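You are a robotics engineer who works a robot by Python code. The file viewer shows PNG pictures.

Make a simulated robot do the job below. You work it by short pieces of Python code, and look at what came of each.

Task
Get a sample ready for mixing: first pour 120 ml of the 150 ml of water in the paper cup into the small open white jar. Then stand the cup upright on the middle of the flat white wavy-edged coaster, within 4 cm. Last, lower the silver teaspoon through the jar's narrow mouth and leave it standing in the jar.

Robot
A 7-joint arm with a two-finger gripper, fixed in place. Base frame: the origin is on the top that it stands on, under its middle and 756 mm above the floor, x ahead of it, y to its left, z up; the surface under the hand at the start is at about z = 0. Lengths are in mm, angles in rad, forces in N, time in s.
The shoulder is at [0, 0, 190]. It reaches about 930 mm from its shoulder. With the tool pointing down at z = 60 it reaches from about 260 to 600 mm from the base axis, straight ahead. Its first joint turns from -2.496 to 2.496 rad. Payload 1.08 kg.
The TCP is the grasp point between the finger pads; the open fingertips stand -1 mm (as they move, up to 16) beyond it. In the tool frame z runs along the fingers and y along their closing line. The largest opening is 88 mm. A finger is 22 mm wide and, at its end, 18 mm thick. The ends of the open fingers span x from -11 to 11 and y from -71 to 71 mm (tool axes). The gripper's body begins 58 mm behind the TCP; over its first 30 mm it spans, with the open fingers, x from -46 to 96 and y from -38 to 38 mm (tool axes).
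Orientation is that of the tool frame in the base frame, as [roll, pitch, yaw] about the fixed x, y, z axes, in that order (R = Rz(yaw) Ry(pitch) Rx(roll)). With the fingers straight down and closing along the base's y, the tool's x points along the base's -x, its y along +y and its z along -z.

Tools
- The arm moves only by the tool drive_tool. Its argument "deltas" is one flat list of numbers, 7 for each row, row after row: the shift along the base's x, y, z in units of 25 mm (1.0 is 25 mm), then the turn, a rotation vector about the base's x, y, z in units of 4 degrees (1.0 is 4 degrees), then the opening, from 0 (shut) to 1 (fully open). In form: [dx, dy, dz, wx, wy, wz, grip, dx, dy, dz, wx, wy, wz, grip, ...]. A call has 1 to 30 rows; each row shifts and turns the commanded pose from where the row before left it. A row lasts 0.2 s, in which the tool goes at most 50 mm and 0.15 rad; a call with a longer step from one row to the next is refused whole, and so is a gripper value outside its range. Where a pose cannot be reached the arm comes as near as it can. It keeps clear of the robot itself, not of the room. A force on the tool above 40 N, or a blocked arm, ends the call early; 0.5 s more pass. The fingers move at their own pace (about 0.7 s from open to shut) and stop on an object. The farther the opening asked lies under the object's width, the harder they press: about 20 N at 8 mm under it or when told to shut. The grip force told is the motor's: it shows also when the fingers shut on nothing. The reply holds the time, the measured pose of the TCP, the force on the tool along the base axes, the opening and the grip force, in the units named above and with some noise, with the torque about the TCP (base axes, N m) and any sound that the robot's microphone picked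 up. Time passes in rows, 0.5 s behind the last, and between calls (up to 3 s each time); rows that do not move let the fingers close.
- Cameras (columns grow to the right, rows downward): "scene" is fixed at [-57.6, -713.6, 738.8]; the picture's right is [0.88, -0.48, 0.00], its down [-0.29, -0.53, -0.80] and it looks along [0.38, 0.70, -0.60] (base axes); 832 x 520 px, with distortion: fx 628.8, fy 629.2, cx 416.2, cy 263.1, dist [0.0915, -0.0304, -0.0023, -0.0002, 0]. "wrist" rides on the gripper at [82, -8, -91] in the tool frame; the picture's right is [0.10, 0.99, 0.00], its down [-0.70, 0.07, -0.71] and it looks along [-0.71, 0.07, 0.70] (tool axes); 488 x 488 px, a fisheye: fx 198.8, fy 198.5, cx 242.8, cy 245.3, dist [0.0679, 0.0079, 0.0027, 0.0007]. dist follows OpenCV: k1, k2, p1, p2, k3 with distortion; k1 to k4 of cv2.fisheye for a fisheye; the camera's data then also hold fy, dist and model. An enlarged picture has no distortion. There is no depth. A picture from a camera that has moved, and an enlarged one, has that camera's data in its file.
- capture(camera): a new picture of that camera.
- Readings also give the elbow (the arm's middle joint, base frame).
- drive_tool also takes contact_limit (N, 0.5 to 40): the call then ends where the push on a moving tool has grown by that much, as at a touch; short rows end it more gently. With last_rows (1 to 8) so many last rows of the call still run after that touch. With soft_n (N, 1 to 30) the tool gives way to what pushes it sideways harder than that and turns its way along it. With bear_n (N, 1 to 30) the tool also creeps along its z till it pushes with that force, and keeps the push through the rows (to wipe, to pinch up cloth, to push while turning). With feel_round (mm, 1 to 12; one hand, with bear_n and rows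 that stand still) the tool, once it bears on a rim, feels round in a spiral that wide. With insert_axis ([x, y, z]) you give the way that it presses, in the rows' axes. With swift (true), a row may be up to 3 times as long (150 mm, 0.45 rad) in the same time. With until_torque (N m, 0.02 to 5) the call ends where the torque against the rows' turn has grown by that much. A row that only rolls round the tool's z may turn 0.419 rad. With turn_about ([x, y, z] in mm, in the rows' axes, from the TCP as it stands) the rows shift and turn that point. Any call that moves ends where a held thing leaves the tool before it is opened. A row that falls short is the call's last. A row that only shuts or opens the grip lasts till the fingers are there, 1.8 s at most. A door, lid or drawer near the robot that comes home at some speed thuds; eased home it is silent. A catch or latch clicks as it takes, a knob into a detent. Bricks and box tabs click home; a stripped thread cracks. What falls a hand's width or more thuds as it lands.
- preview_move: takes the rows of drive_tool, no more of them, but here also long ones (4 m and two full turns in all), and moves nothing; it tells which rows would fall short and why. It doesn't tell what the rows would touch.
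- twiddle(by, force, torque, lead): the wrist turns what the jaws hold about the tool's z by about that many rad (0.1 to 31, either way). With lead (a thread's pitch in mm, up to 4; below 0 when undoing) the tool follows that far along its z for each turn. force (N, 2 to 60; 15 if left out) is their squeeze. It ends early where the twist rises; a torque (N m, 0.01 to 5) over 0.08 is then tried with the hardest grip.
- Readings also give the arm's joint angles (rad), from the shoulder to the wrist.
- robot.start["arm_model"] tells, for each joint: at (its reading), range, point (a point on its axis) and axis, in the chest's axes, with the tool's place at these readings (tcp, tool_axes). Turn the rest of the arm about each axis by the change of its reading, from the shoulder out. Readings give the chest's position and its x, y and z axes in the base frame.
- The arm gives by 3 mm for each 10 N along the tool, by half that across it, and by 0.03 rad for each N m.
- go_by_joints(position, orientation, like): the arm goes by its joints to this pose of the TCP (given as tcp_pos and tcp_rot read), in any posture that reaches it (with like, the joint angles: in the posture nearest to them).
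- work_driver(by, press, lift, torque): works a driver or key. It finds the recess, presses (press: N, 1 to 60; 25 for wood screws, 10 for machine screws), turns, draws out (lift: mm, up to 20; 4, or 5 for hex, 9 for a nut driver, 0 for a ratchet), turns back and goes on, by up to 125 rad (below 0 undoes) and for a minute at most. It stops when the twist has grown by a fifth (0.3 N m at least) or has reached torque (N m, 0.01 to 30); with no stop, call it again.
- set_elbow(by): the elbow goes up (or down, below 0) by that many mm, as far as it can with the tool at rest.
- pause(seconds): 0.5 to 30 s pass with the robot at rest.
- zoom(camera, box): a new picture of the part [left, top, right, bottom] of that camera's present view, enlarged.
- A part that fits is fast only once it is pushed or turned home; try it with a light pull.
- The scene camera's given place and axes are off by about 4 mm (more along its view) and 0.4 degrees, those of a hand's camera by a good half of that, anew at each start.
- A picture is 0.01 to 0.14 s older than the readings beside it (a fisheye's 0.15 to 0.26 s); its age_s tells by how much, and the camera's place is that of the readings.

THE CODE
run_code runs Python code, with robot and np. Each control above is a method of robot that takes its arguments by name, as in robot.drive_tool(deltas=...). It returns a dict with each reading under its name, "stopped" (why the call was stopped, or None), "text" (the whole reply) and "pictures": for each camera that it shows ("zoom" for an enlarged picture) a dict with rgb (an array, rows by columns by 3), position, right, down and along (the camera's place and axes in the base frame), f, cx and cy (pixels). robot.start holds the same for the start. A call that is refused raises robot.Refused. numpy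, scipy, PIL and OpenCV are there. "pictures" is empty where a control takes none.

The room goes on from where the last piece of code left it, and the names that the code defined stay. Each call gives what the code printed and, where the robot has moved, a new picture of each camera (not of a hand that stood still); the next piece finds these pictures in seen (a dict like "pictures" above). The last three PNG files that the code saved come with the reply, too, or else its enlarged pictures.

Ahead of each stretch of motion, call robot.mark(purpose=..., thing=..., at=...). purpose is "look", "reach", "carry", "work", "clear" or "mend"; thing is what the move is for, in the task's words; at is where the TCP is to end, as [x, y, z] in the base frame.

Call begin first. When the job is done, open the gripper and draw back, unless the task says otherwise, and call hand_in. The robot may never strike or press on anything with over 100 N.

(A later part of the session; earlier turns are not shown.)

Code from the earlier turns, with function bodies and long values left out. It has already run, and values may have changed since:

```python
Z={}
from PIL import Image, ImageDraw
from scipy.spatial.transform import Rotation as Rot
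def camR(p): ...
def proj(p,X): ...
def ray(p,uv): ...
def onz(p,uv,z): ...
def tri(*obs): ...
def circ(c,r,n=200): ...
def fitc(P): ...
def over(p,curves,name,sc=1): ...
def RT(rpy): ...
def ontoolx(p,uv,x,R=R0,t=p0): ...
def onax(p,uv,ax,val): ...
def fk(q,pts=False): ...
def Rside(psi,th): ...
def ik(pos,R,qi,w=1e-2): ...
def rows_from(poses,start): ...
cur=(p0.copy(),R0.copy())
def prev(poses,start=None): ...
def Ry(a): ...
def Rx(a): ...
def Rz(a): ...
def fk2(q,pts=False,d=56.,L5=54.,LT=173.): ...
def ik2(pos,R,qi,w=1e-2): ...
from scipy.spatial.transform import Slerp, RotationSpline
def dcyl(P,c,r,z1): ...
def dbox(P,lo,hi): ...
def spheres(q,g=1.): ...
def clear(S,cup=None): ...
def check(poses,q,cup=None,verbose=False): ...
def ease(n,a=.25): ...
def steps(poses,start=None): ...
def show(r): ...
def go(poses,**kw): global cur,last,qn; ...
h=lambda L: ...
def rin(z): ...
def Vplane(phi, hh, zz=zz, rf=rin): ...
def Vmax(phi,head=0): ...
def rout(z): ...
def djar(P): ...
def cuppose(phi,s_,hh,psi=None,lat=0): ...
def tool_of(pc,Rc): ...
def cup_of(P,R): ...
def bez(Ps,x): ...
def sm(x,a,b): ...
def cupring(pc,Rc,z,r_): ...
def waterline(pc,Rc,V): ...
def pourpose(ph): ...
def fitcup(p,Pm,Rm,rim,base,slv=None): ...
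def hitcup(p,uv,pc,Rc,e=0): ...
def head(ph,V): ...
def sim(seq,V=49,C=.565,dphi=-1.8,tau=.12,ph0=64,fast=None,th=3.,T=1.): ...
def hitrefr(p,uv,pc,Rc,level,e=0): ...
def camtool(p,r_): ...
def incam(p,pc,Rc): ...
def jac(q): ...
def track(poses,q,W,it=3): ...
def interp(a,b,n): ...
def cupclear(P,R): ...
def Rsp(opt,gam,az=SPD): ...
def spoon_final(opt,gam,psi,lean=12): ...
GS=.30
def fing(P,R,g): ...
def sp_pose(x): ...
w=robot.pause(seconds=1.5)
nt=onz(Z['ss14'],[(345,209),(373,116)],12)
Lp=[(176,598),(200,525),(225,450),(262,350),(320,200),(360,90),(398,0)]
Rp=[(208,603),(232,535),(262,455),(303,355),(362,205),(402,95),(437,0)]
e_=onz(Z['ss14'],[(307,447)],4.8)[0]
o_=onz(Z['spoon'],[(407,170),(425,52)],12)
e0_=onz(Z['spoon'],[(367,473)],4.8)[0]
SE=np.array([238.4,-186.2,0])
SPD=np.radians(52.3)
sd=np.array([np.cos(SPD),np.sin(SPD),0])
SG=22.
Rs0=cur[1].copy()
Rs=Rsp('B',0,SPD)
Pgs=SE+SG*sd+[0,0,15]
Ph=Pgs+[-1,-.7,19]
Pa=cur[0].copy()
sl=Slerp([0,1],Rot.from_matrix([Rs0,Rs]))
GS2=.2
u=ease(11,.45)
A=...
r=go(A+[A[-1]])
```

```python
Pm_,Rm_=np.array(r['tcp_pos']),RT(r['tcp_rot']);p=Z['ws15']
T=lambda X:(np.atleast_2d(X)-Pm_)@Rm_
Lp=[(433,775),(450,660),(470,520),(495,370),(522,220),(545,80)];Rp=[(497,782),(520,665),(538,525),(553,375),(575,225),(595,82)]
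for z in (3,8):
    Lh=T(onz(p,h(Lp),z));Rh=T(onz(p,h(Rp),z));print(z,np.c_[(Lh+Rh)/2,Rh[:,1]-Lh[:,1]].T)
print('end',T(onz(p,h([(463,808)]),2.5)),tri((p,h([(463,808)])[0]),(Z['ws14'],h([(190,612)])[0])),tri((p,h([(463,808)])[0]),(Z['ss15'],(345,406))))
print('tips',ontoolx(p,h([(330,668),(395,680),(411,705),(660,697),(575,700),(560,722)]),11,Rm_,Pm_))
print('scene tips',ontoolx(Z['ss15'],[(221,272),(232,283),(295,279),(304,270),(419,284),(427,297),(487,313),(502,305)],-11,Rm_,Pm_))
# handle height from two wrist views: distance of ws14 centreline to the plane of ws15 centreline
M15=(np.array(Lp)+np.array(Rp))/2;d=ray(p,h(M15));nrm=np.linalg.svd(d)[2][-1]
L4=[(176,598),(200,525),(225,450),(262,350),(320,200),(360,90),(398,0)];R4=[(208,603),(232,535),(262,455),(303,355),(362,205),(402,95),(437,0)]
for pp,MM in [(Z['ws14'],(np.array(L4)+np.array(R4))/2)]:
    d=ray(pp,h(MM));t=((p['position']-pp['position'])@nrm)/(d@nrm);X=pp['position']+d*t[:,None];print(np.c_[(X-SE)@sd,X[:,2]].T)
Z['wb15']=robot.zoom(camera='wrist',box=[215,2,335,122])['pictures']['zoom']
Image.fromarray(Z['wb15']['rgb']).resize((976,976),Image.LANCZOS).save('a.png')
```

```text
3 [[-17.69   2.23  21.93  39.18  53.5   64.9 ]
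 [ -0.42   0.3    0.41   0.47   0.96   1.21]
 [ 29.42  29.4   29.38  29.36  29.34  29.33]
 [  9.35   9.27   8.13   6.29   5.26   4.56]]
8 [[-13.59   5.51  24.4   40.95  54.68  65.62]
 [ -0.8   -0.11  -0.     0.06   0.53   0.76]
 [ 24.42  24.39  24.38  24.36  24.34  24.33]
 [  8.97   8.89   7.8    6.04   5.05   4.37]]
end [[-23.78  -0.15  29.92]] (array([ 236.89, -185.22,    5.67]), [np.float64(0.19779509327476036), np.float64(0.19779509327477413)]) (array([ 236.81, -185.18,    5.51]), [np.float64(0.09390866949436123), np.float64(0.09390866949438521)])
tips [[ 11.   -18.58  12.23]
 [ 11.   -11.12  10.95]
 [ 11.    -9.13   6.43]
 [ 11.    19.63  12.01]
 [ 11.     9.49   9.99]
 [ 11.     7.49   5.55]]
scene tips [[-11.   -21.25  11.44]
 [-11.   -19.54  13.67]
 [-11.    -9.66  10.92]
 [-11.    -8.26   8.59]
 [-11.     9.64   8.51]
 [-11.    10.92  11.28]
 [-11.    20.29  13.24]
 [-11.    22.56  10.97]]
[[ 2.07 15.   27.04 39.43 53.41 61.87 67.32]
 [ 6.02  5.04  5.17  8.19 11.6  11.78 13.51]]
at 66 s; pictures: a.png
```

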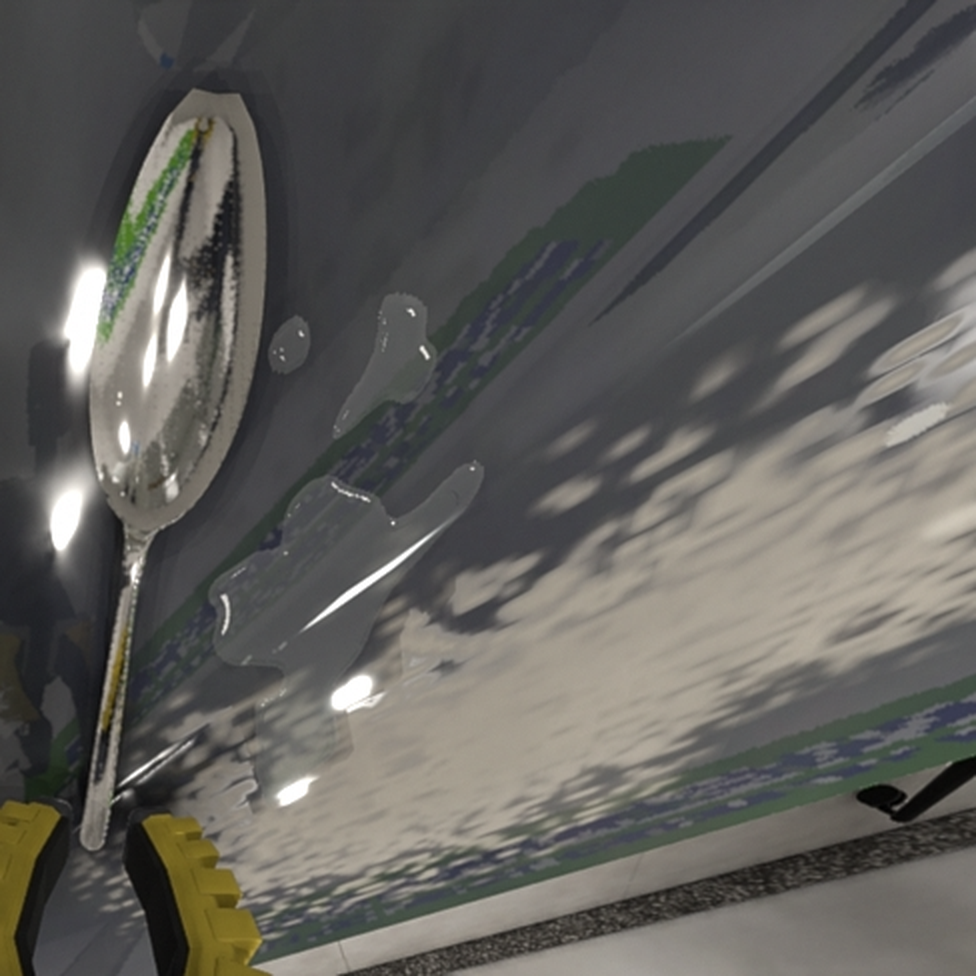

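```python
Pa=cur[0].copy();yv=Rs[:,1]
A=[(Pa+0.8*yv*min(dz/10,1)+[0,0,-dz],Rs,GS2) for dz in (2,6,10,13,15,16.5,18,19,20,21)]
robot.mark(purpose='reach',thing='silver teaspoon',at=[float(x) for x in A[-3][0]])
r=go(A,contact_limit=2.5)
Z['ss16']=robot.zoom(camera='scene',box=[388,372,468,427])['pictures']['zoom']
Image.fromarray(np.clip(Z['ss16']['rgb']*1.7,0,255).astype(np.uint8)).save('b.png')
Z['ws16']=robot.zoom(camera='wrist',box=[195,170,295,270])['pictures']['zoom']
Image.fromarray(np.clip(Z['ws16']['rgb']*1.5,0,255).astype(np.uint8)).resize((976,976),Image.LANCZOS).save('a.png')
```

```text
STOPPED clock: 67.8
tcp_pos: [251.6, -170.9, 16.0]
tcp_rot: [-3.141, 0.001, 0.916]
contact_force: [-0.3, -0.1, 0.7]
ft_torque: [0.0, -0.01, 0.02]
finger_gap: 19.3
gripper_force: 3.8
joint angles: [0.586, 0.297, 0.04, 0.576, 0.771, -0.024, 0.806]
elbow: [251.6, -180.9, 408.9]
joints allow a turn about the tool's z of: [3.316, -6.283]
chest position: [-0.2, -0.1, 274.2]
chest axes: [[1.0, 0.0, 0.0], [0.0, 1.0, 0.0], [0.0, 0.0, 1.0]]
stopped in row 8: the force on the tool changed by as much as was asked; the commanded pose now lies on the row's line, as far along as the tool got
{'stopped': "stopped in row 8: the force on the tool changed by as much as was asked; the commanded pose now lies on the row's line, as far along as the tool got", 'clock': 67.8, 'tcp_pos': [251.6, -170.9, 16.0], 'tcp_rot': [-3.141, 0.001, 0.916], 'contact_force': [-0.3, -0.1, 0.7], 'ft_torque': [0.0, -0.01, 0.02], 'finger_gap': 19.3, 'gripper_force': 3.8, 'joint angles': [0.586, 0.297, 0.04, 0.576, 0.771, -0.024, 0.806], 'elbow': [251.6, -180.9, 408.9], "joints allow a turn about the tool's z of": [3.316, -6.283], 'stopped in row 8': "the force on the tool changed by as much as was asked; the commanded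 pose now lies on the row's line, as far along as the tool got"}
 pos err [ 0.11 -0.92  3.  ] rot err deg [-0.02  0.06  0.18] fk [ 250.36 -169.35   16.71]
at 68 s; pictures: scene, wrist, b.png, a.png
```

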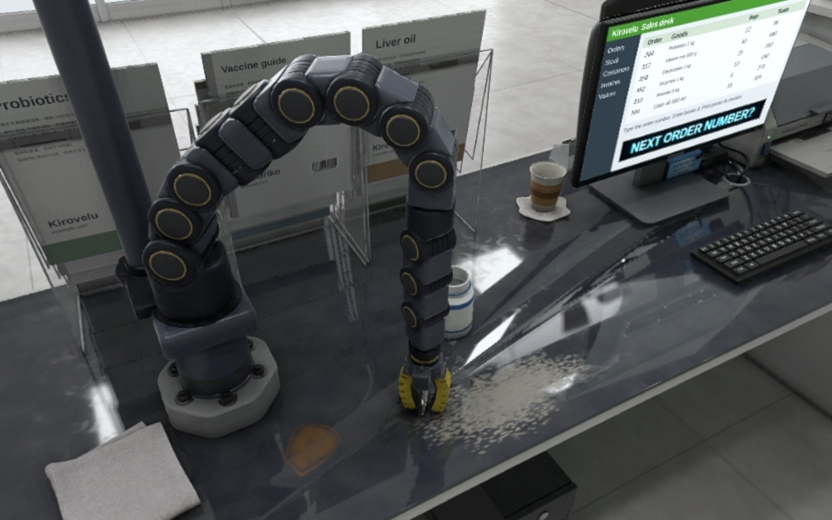

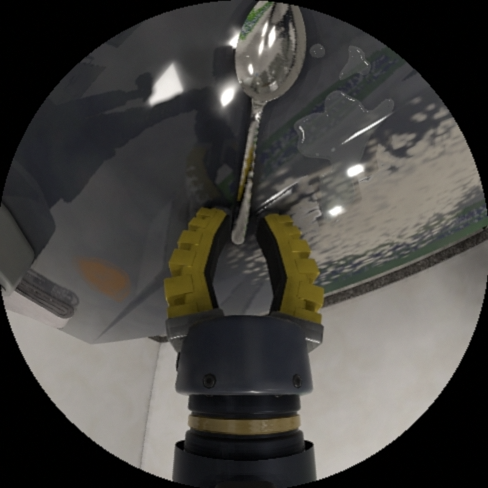

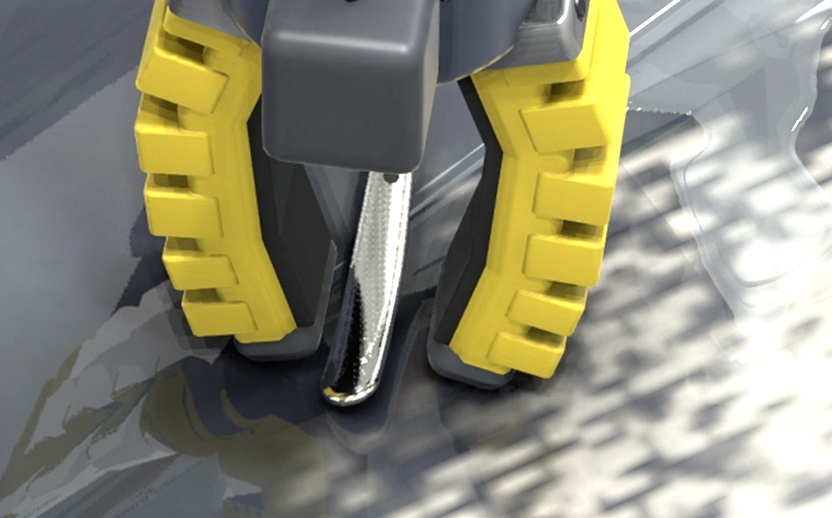

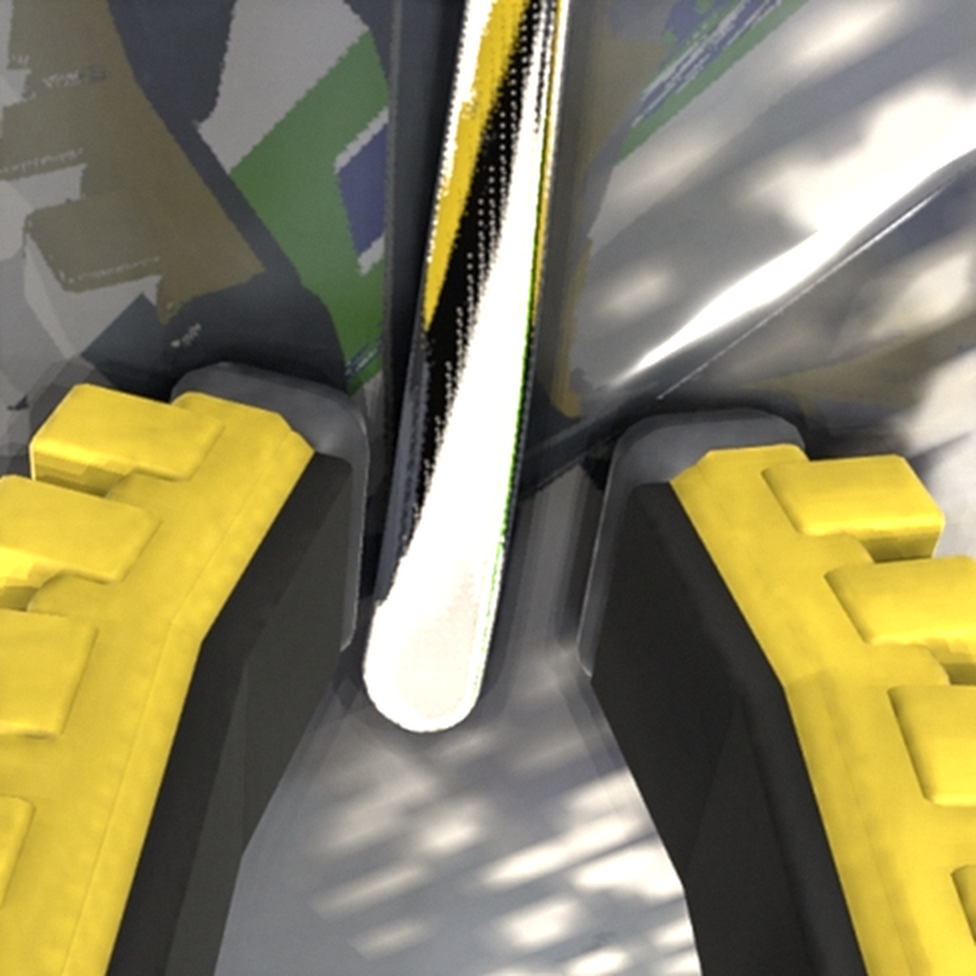

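```python
Pa=cur[0].copy();Rs=cur[1].copy()
A=[(Pa-1.0*yv+[0,0,-.2],Rs,.12),(Pa-1.5*yv+[0,0,-.7],Rs,0.),(Pa-1.5*yv+[0,0,-.7],Rs,0.),(Pa-1.5*yv+[0,0,-.7],Rs,0.)]
robot.mark(purpose='reach',thing='silver teaspoon',at=[float(x) for x in A[-1][0]])
r=go(A)
Z['ss17']=robot.zoom(camera='scene',box=[388,372,468,427])['pictures']['zoom']
Image.fromarray(np.clip(Z['ss17']['rgb']*1.7,0,255).astype(np.uint8)).save('b.png')
Z['ws17']=robot.zoom(camera='wrist',box=[195,170,295,270])['pictures']['zoom']
Image.fromarray(np.clip(Z['ws17']['rgb']*1.5,0,255).astype(np.uint8)).resize((976,976),Image.LANCZOS).save('a.png')
```

```text
STOPPED clock: 68.7
tcp_pos: [249.8, -169.3, 17.7]
tcp_rot: [-3.141, 0.0, 0.916]
contact_force: [-0.3, 0.4, 4.4]
ft_torque: [0.04, -0.02, 0.01]
finger_gap: 0.0
gripper_force: 13.7
joint angles: [0.586, 0.295, 0.044, 0.578, 0.77, -0.026, 0.805]
elbow: [253.1, -182.7, 414.4]
joints allow a turn about the tool's z of: [3.316, -6.283]
chest position: [-0.2, -0.1, 274.2]
chest axes: [[1.0, 0.0, 0.0], [0.0, 1.0, 0.0], [0.0, 0.0, 1.0]]
stopped in row 2: the held thing left the tool; the commanded pose is now the measured one
{'stopped': 'stopped in row 2: the held thing left the tool; the commanded pose is now the measured one', 'clock': 68.7, 'tcp_pos': [249.8, -169.3, 17.7], 'tcp_rot': [-3.141, 0.0, 0.916], 'contact_force': [-0.3, 0.4, 4.4], 'ft_torque': [0.04, -0.02, 0.01], 'finger_gap': 0.0, 'gripper_force': 13.7, 'joint angles': [0.586, 0.295, 0.044, 0.578, 0.77, -0.026, 0.805], 'elbow': [253.1, -182.7, 414.4], "joints allow a turn about the tool's z of": [3.316, -6.283], 'stopped in row 2': 'the held thing left the tool; the commanded pose is now the measured one'}
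 pos err [-0.61  0.68  2.4 ] rot err deg [ 0.05 -0.03 -0.  ] fk [ 249.81 -168.81   17.97]
at 69 s; pictures: scene, wrist, b.png, a.png
```

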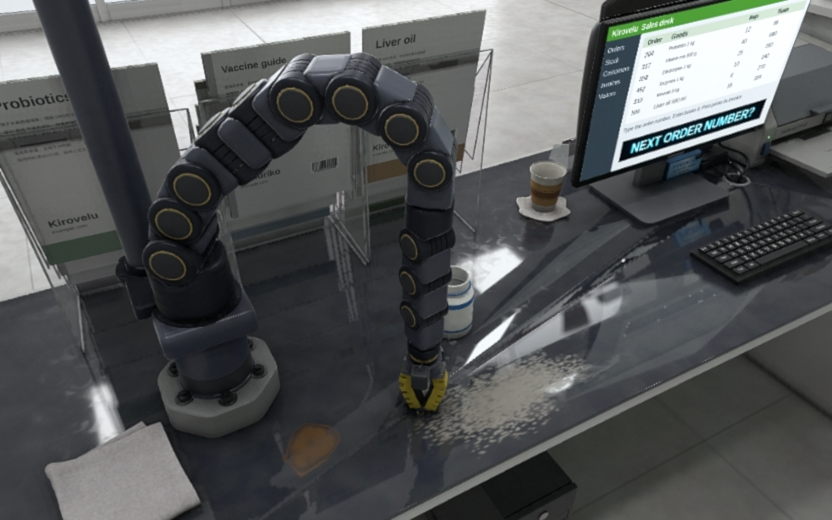

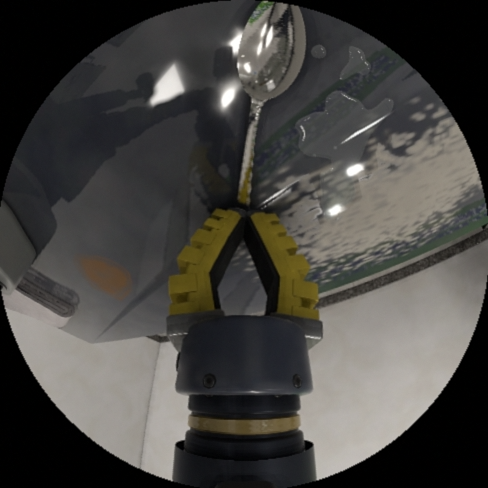

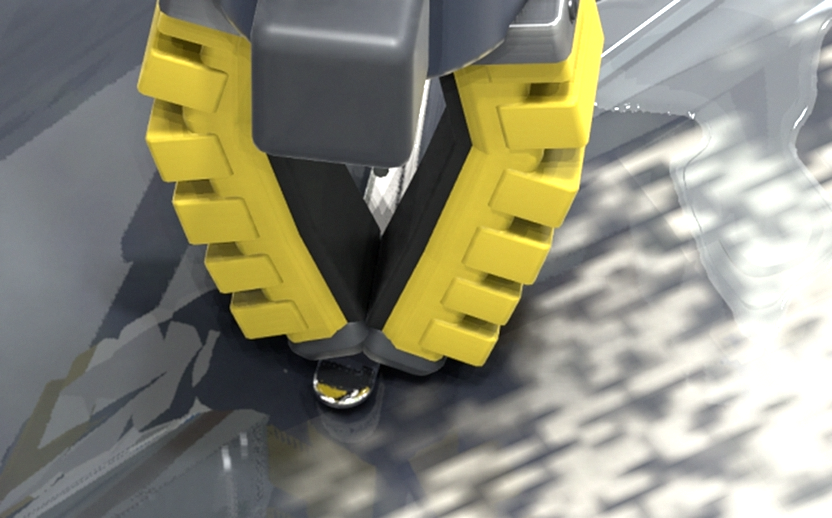

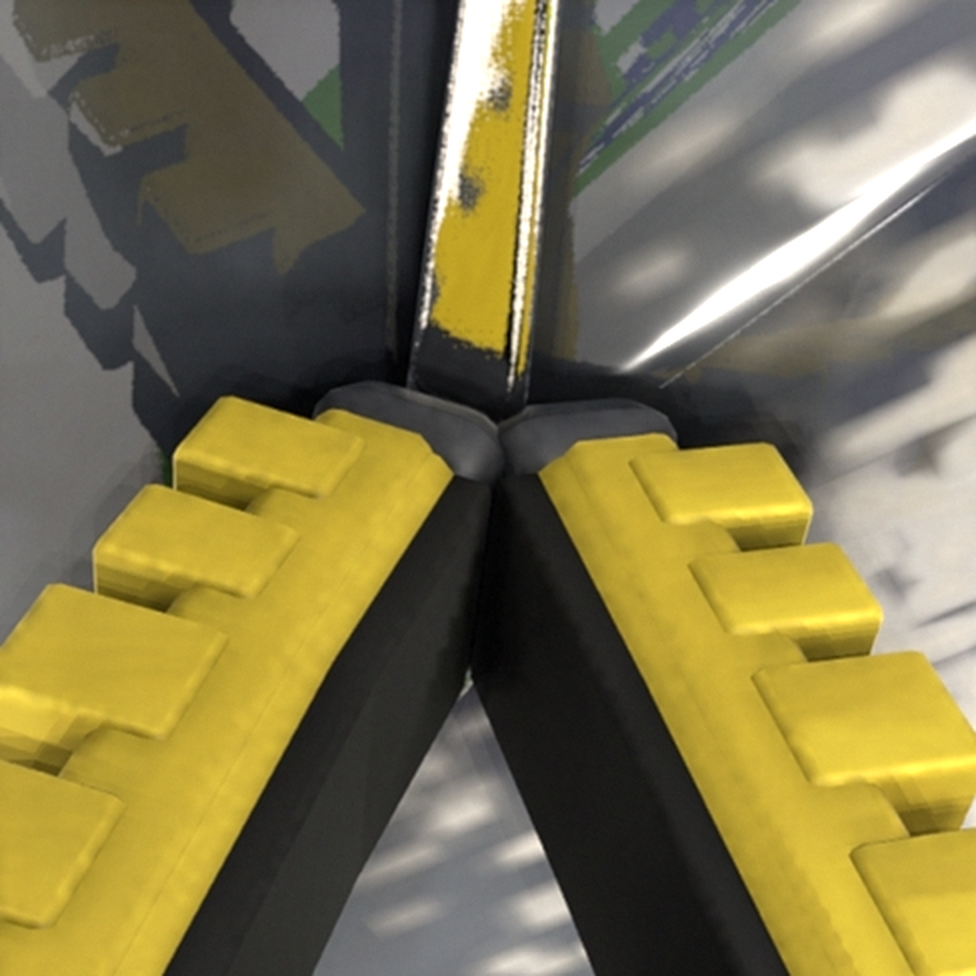

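```python
print(onz(Z['ws14'],h([(300,903),(500,843),(700,776),(900,703)]),0))
print(onz(Z['ws12'],h([(10,900),(400,768),(800,626),(970,566)]),0))
Z['se17']=robot.zoom(camera='scene',box=[370,400,570,520])['pictures']['zoom']
over(Z['se17'],[np.c_[np.linspace(100,450,100),np.full(100,-312),np.zeros(100)]],'a.png')
over(Z['ws14'],[np.c_[np.linspace(100,450,200),np.full(200,y_),np.zeros(200)] for y_ in(-300,-312)],'b.png',2)
print(last['tcp_pos'],cur[0])
```

```text
[[ 255.25 -307.78    0.  ]
 [ 323.99 -311.68    0.  ]
 [ 377.97 -311.44    0.  ]
 [ 420.06 -308.72    0.  ]]
[[ -52.19 -302.57    0.  ]
 [ 111.89 -303.3     0.  ]
 [ 226.46 -301.58    0.  ]
 [ 264.17 -301.12    0.  ]]
[249.8, -169.3, 17.7] [ 249.8 -169.3   17.7]
at 69 s; pictures: a.png, b.png
```

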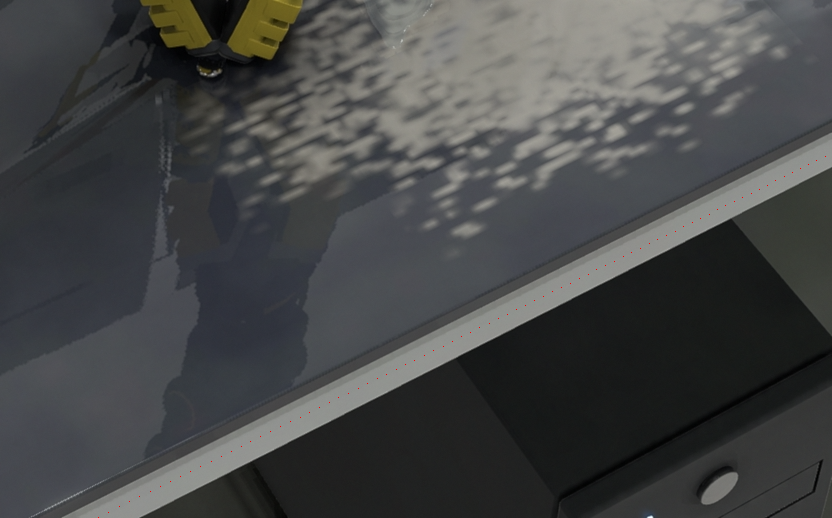

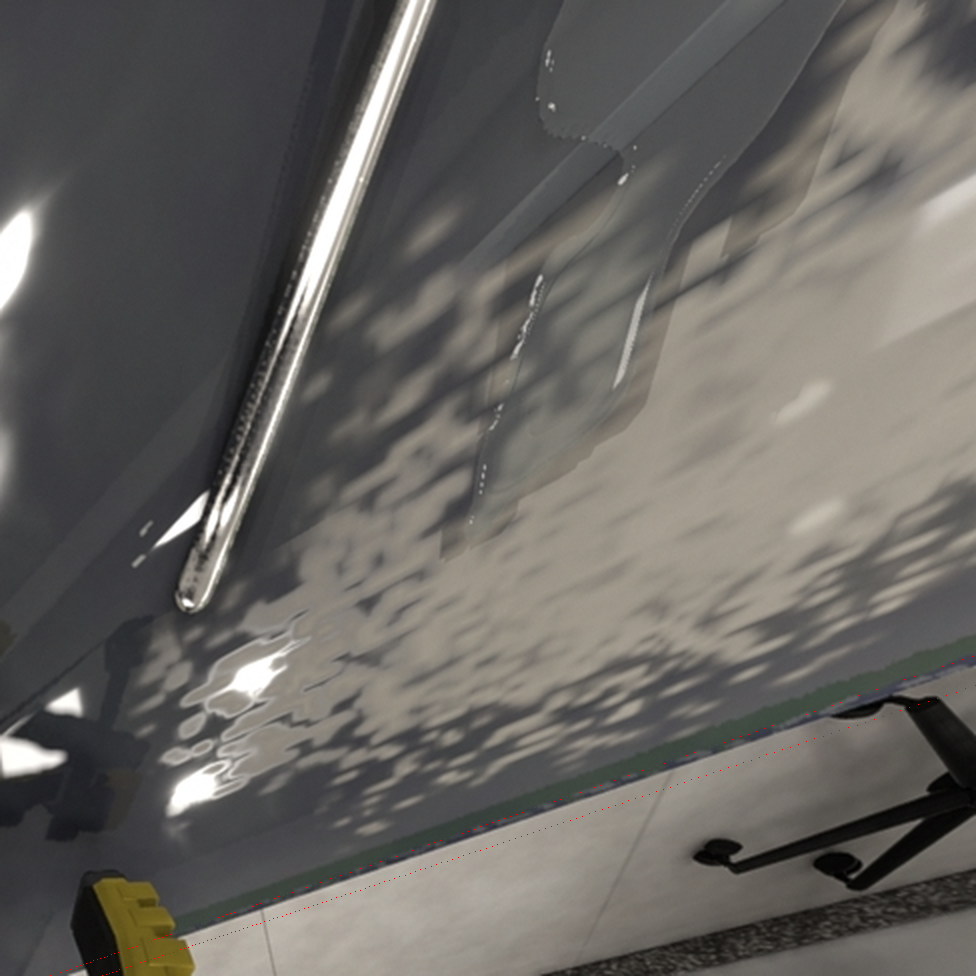

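```python
Pa=cur[0].copy();z0=Pa[2]
Bz=[Pa,[222,-205,z0],[208,-245,z0],[216,-306,z0]]
xs=np.linspace(0,1,400);path=np.array([bez(Bz,x) for x in xs]);b=Pa[:2]+98*sd[:2];az=[]
for p_ in path:
    d=b-p_[:2];d/=np.linalg.norm(d);b=p_[:2]+98*d;az.append(np.arctan2(d[1],d[0]))
az=np.array(az);print(np.degrees(az[[0,100,200,300,-1]]),b)
dl=np.r_[0,np.cumsum(np.linalg.norm(np.diff(path,axis=0),axis=1))];u=ease(16,.3)
A=[]
for x in u:
    i=min(np.searchsorted(dl,x*dl[-1]),399);A.append((path[i],Rsp('B',0,az[i]),0.))
print(steps(A),prev(A)['text'])
robot.mark(purpose='mend',thing='silver teaspoon',at=[float(x) for x in A[-1][0]])
r=go(A,bear_n=4)
Z['ss18']=robot.zoom(camera='scene',box=[380,400,540,515])['pictures']['zoom']
Image.fromarray(np.clip(Z['ss18']['rgb']*1.4,0,255).astype(np.uint8)).save('b.png')
Z['ws18']=robot.zoom(camera='wrist',box=[170,130,320,280])['pictures']['zoom']
Image.fromarray(np.clip(Z['ws18']['rgb']*1.2,0,255).astype(np.uint8)).resize((976,976),Image.LANCZOS).save('a.png')
```

```text
[52.3  53.72 58.08 65.28 74.74] [ 241.79 -211.45]
(np.float64(12.5), np.float64(0.048)) every row is in reach
STOPPED clock: 69.9
tcp_pos: [245.3, -173.1, 17.0]
tcp_rot: [-3.141, 0.001, 0.916]
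contact_force: [-1.2, 0.1, 2.0]
ft_torque: [0.02, 0.0, 0.0]
finger_gap: 0.0
gripper_force: 13.4
joint angles: [0.604, 0.295, 0.044, 0.579, 0.761, -0.028, 0.796]
elbow: [247.2, -188.7, 416.6]
joints allow a turn about the tool's z of: [3.316, -6.283]
chest position: [-0.2, -0.1, 274.2]
chest axes: [[1.0, 0.0, 0.0], [0.0, 1.0, 0.0], [0.0, 0.0, 1.0]]
stopped in row 4: the held thing left the tool; the commanded pose is now the measured one
{'stopped': 'stopped in row 4: the held thing left the tool; the commanded pose is now the measured one', 'clock': 69.9, 'tcp_pos': [245.3, -173.1, 17.0], 'tcp_rot': [-3.141, 0.001, 0.916], 'contact_force': [-1.2, 0.1, 2.0], 'ft_torque': [0.02, 0.0, 0.0], 'finger_gap': 0.0, 'gripper_force': 13.4, 'joint angles': [0.604, 0.295, 0.044, 0.579, 0.761, -0.028, 0.796], 'elbow': [247.2, -188.7, 416.6], "joints allow a turn about the tool's z of": [3.316, -6.283], 'stopped in row 4': 'the held thing left the tool; the commanded pose is now the measured one'}
 pos err [ 29.3 132.9  -0.7] rot err deg [ -0.04   0.06 -22.26] fk [ 245.7  -173.51   17.76]
at 70 s; pictures: scene, wrist, b.png, a.png
```

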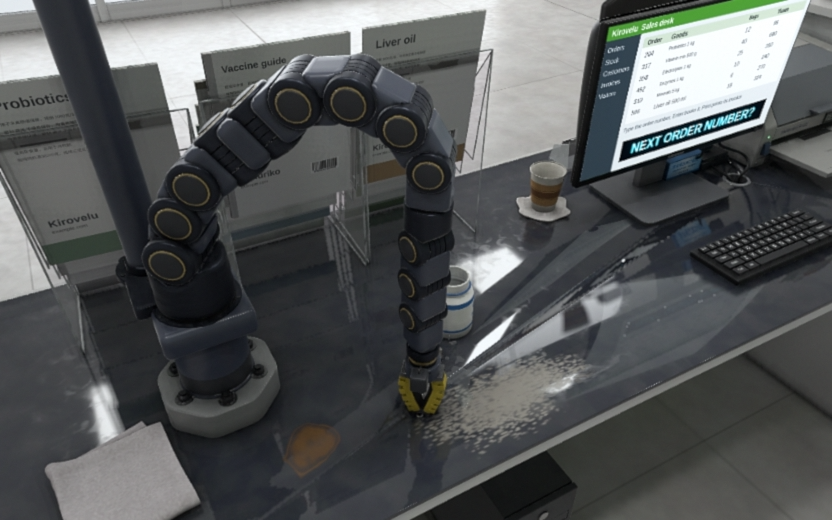

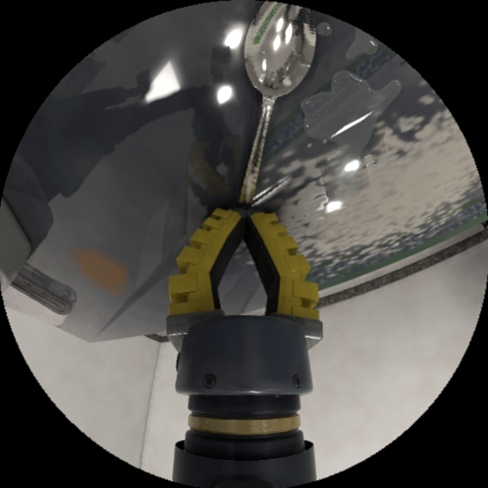

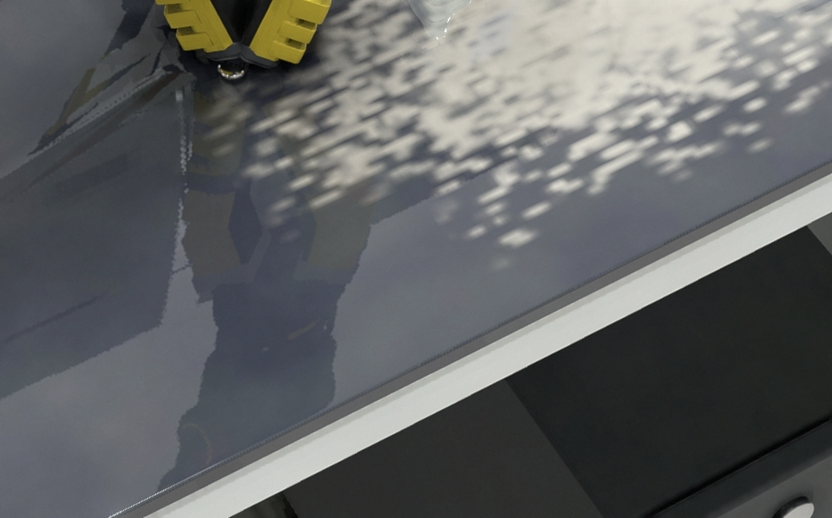

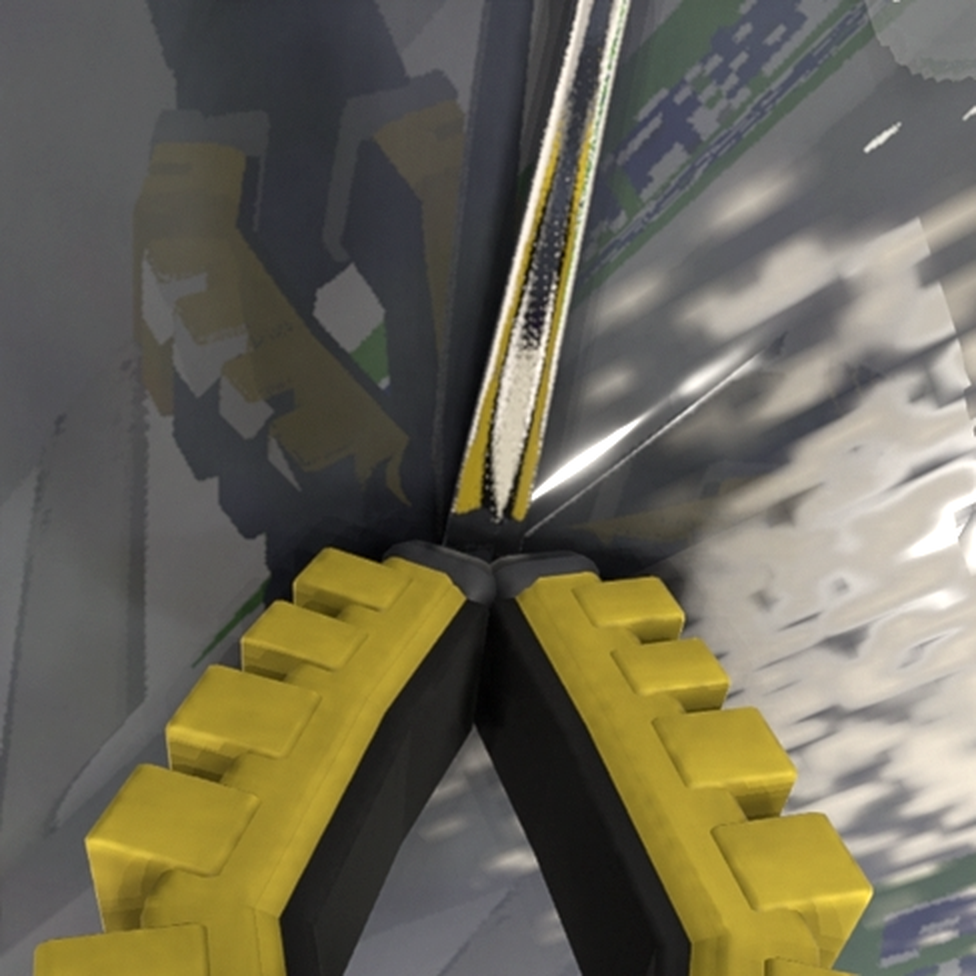

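```python
w=robot.pause(seconds=.8)
Z['ws19']=robot.zoom(camera='wrist',box=[185,75,335,225])['pictures']['zoom']
Image.fromarray(np.clip(Z['ws19']['rgb']*1.2,0,255).astype(np.uint8)).resize((976,976),Image.LANCZOS).save('a.png')
print(w['tcp_pos'],w['mean force'])
```

```text
[245.4, -173.2, 16.9] [-0.32, 0.47, 0.53]
at 71 s; pictures: scene, wrist, a.png
```

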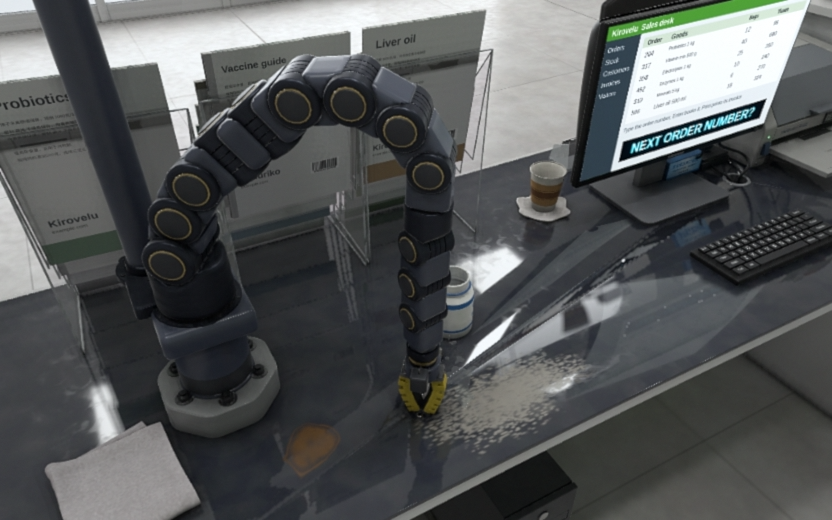

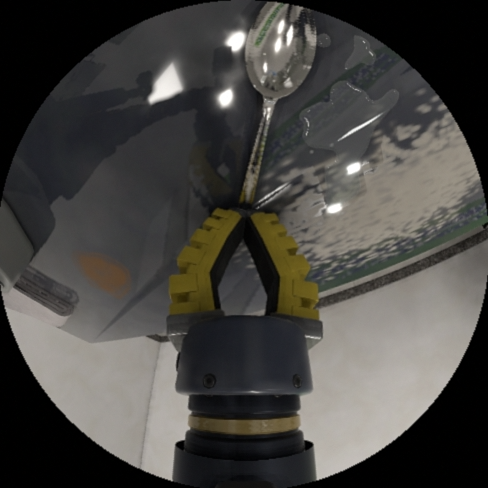

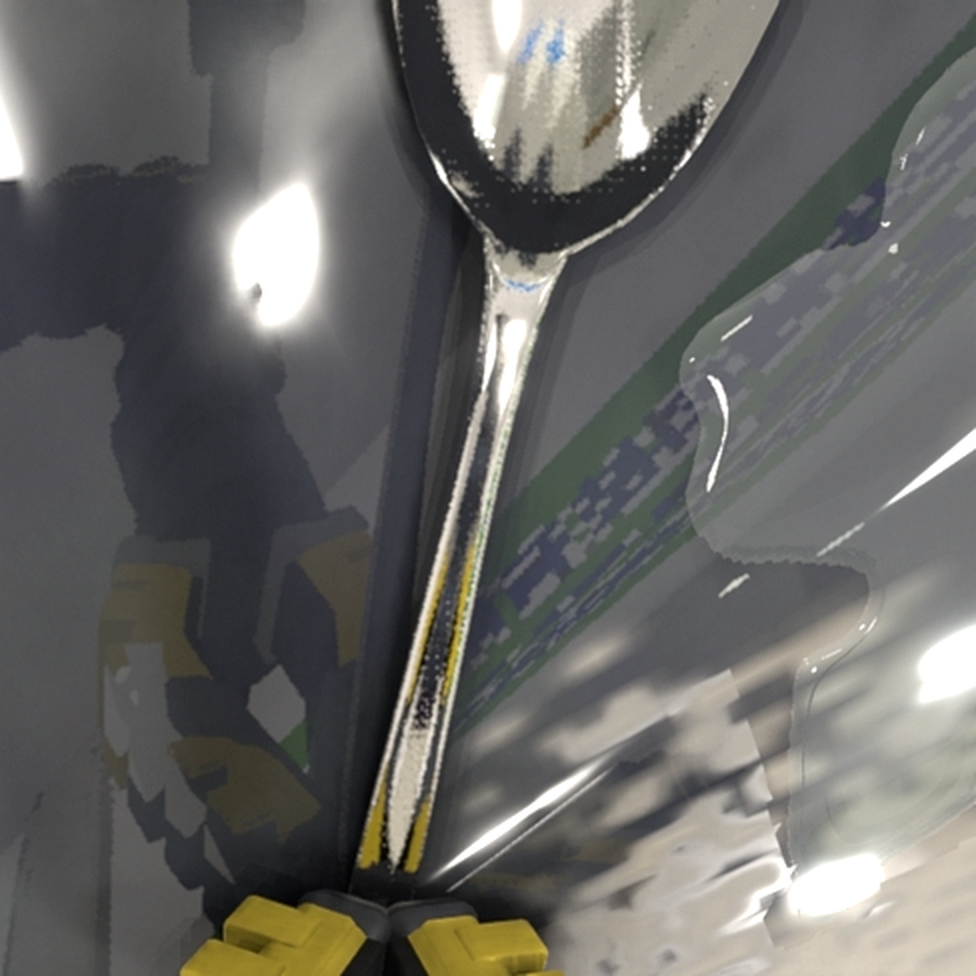

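```python
p=Z['ws19'];Pm_,Rm_=np.array(w['tcp_pos']),RT(w['tcp_rot'])
mid=[(389,850),(420,720),(450,600),(485,460),(513,330),(526,252)];zs=[4,6,8,10,11.5,11]
M=np.array([onz(p,h([m]),z)[0] for m,z in zip(mid,zs)]);print(M,(M-Pm_)@Rm_)
d=M[-2,:2]-M[0,:2];SPD=np.arctan2(d[1],d[0]);sd=np.array([np.cos(SPD),np.sin(SPD),0]);print(np.degrees(SPD))
print('neck in wb15 s=',(onz(Z['wb15'],h([(140,532)]),11)[0]-np.array([236.9,-185.2,0]))@np.array([np.cos(np.radians(52)),np.sin(np.radians(52)),0]))
yv=np.array([sd[1],-sd[0],0]);NECK=M[-1]+1.0*yv;SE=NECK-95*sd;SE[2]=0;print(SE)
Rs=Rsp('B',6,SPD);Pg2=SE+71*sd+[0,0,17]
cube=np.array([[91+a,-9+b,-100+c] for b in(-15,-7,0,7,15) for a,c in[(0,20),(5,15),(10,10),(15,5),(20,0)]])
print('camera to jar',djar(cube@Rs.T+Pg2).min(),Pg2)
Pa=cur[0].copy();sl=Slerp([0,1],Rot.from_matrix([cur[1],Rs]));u=ease(9,.5)
A=[(Pa+[0,0,1.5],cur[1],.1)]+[(bez([Pa+[0,0,1.5],Pa+[0,0,8]+8*sd,Pg2+[0,0,8]-8*sd,Pg2+[0,0,3.5]],x),sl(min(x,1)).as_matrix(),.2) for x in u]
robot.mark(purpose='mend',thing='silver teaspoon',at=[float(x) for x in Pg2])
r=go(A)
Z['ws20']=robot.zoom(camera='wrist',box=[170,130,320,280])['pictures']['zoom']
Image.fromarray(np.clip(Z['ws20']['rgb']*1.2,0,255).astype(np.uint8)).resize((976,976),Image.LANCZOS).save('a.png')
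Z['ss20']=robot.zoom(camera='scene',box=[390,355,480,425])['pictures']['zoom']
Image.fromarray(np.clip(Z['ss20']['rgb']*1.5,0,255).astype(np.uint8)).save('b.png')
```

```text
[[ 256.02 -160.79    4.  ]
 [ 268.42 -146.94    6.  ]
 [ 277.68 -136.69    8.  ]
 [ 286.33 -127.09   10.  ]
 [ 292.52 -119.68   11.5 ]
 [ 295.54 -115.86   11.  ]] [[16.33  0.88 12.88]
 [34.85  2.27 10.86]
 [48.63  3.38  8.85]
 [61.51  4.39  6.84]
 [71.15  4.78  5.33]
 [76.02  4.85  5.82]]
48.40626168047025
neck in wb15 s= 94.71562426619626
[ 233.22 -187.57    0.  ]
camera to jar 17.207794196342594 [ 280.36 -134.47   17.  ]
{'stopped': None, 'clock': 72.9, 'tcp_pos': [281.8, -135.4, 19.9], 'tcp_rot': [3.141, -0.108, 0.847], 'contact_force': [0.3, -1.0, 0.7], 'ft_torque': [-0.01, 0.01, 0.02], 'finger_gap': 19.5, 'gripper_force': 3.8, 'joint angles': [0.494, 0.293, 0.12, 0.572, 0.789, -0.023, 0.826], 'elbow': [257.1, -178.7, 412.0], "joints allow a turn about the tool's z of": [3.142, -6.283]}
 pos err [ 1.44 -0.93 -0.6 ] rot err deg [ 0.12 -0.15  0.12] fk [ 282.44 -136.24   21.83]
at 73 s; pictures: scene, wrist, a.png, b.png
```

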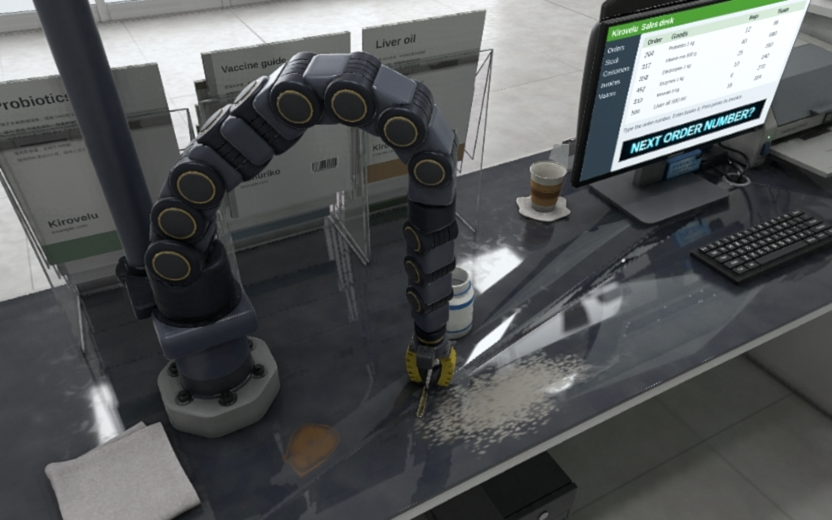

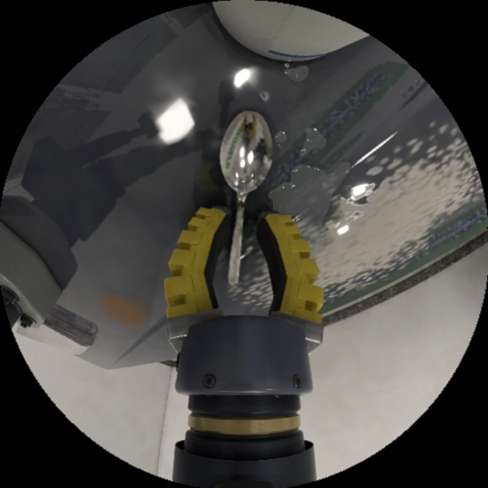

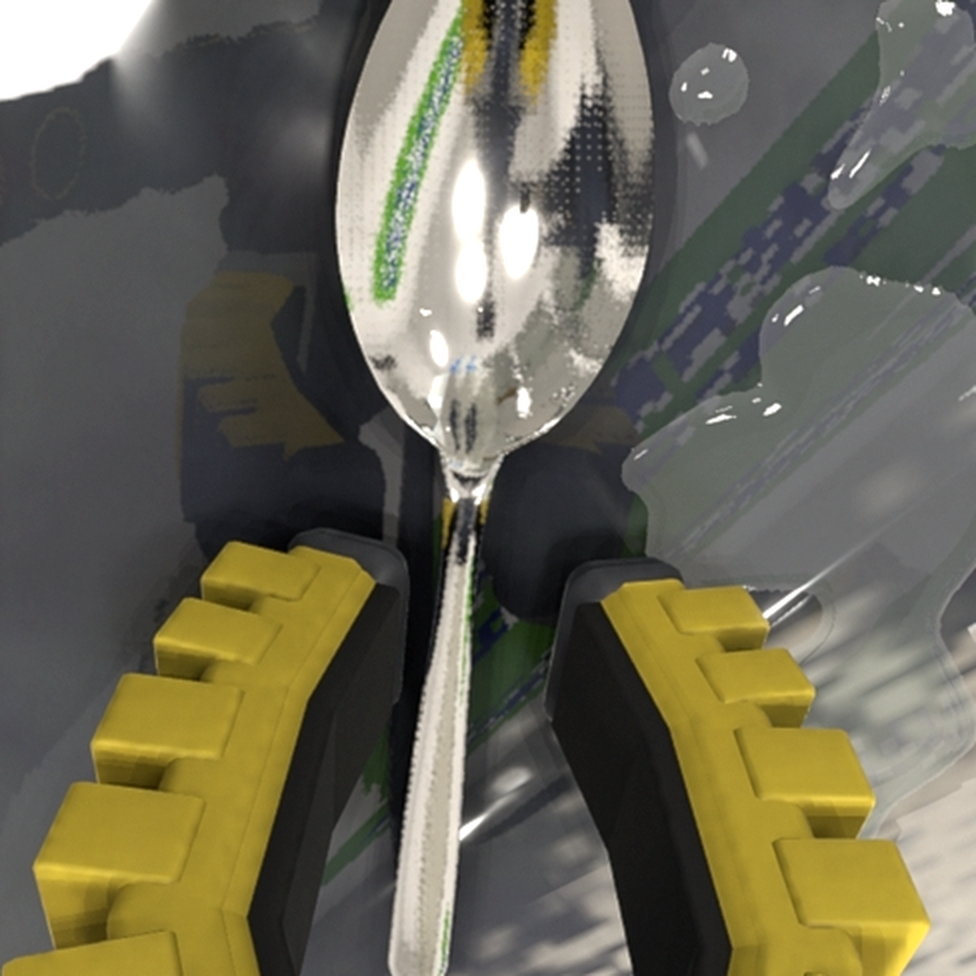

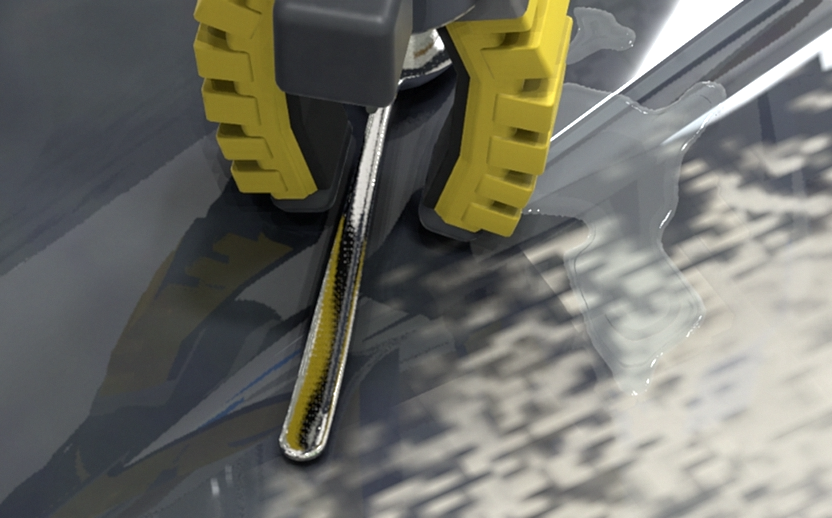

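```python
print('neck',tri((Z['ws19'],h([(526,252)])[0]),(Z['ws20'],h([(471,456)])[0])))
Pa=cur[0].copy();Ra=cur[1].copy();Pb=Pa-2.6*yv+[0,0,-3.0]
A=[(Pa-1.5*yv+[0,0,-1.6],Ra,.2),(Pb,Ra,.2),(Pb,Ra,.13),(Pb,Ra,0.),(Pb,Ra,0.)]
robot.mark(purpose='mend',thing='silver teaspoon',at=[float(x) for x in Pb])
r=go(A)
Z['ws21']=robot.zoom(camera='wrist',box=[170,140,320,290])['pictures']['zoom']
Image.fromarray(np.clip(Z['ws21']['rgb']*1.2,0,255).astype(np.uint8)).resize((976,976),Image.LANCZOS).save('a.png')
Z['ss21']=robot.zoom(camera='scene',box=[390,355,480,425])['pictures']['zoom']
Image.fromarray(np.clip(Z['ss21']['rgb']*1.5,0,255).astype(np.uint8)).save('b.png')
```

```text
neck (array([ 295.72, -116.05,   11.96]), [np.float64(0.3912409724002044), np.float64(0.3912409724001844)])
{'stopped': None, 'clock': 74.6, 'tcp_pos': [280.1, -134.2, 20.3], 'tcp_rot': [3.14, -0.104, 0.839], 'contact_force': [-0.5, -0.3, 4.5], 'mean force': [-0.28, -0.61, 3.61], 'ft_torque': [-0.02, -0.03, -0.04], 'finger_gap': 0.0, 'gripper_force': 16.6, 'joint angles': [0.49, 0.293, 0.136, 0.576, 0.78, -0.033, 0.82], 'elbow': [252.9, -181.5, 411.6], "joints allow a turn about the tool's z of": [3.142, -6.283]}
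 pos err [ 1.69 -1.46  2.8 ] rot err deg [-0.09 -0.04 -0.34] fk [ 280.43 -134.53   20.83]
at 75 s; pictures: scene, wrist, a.png, b.png
```

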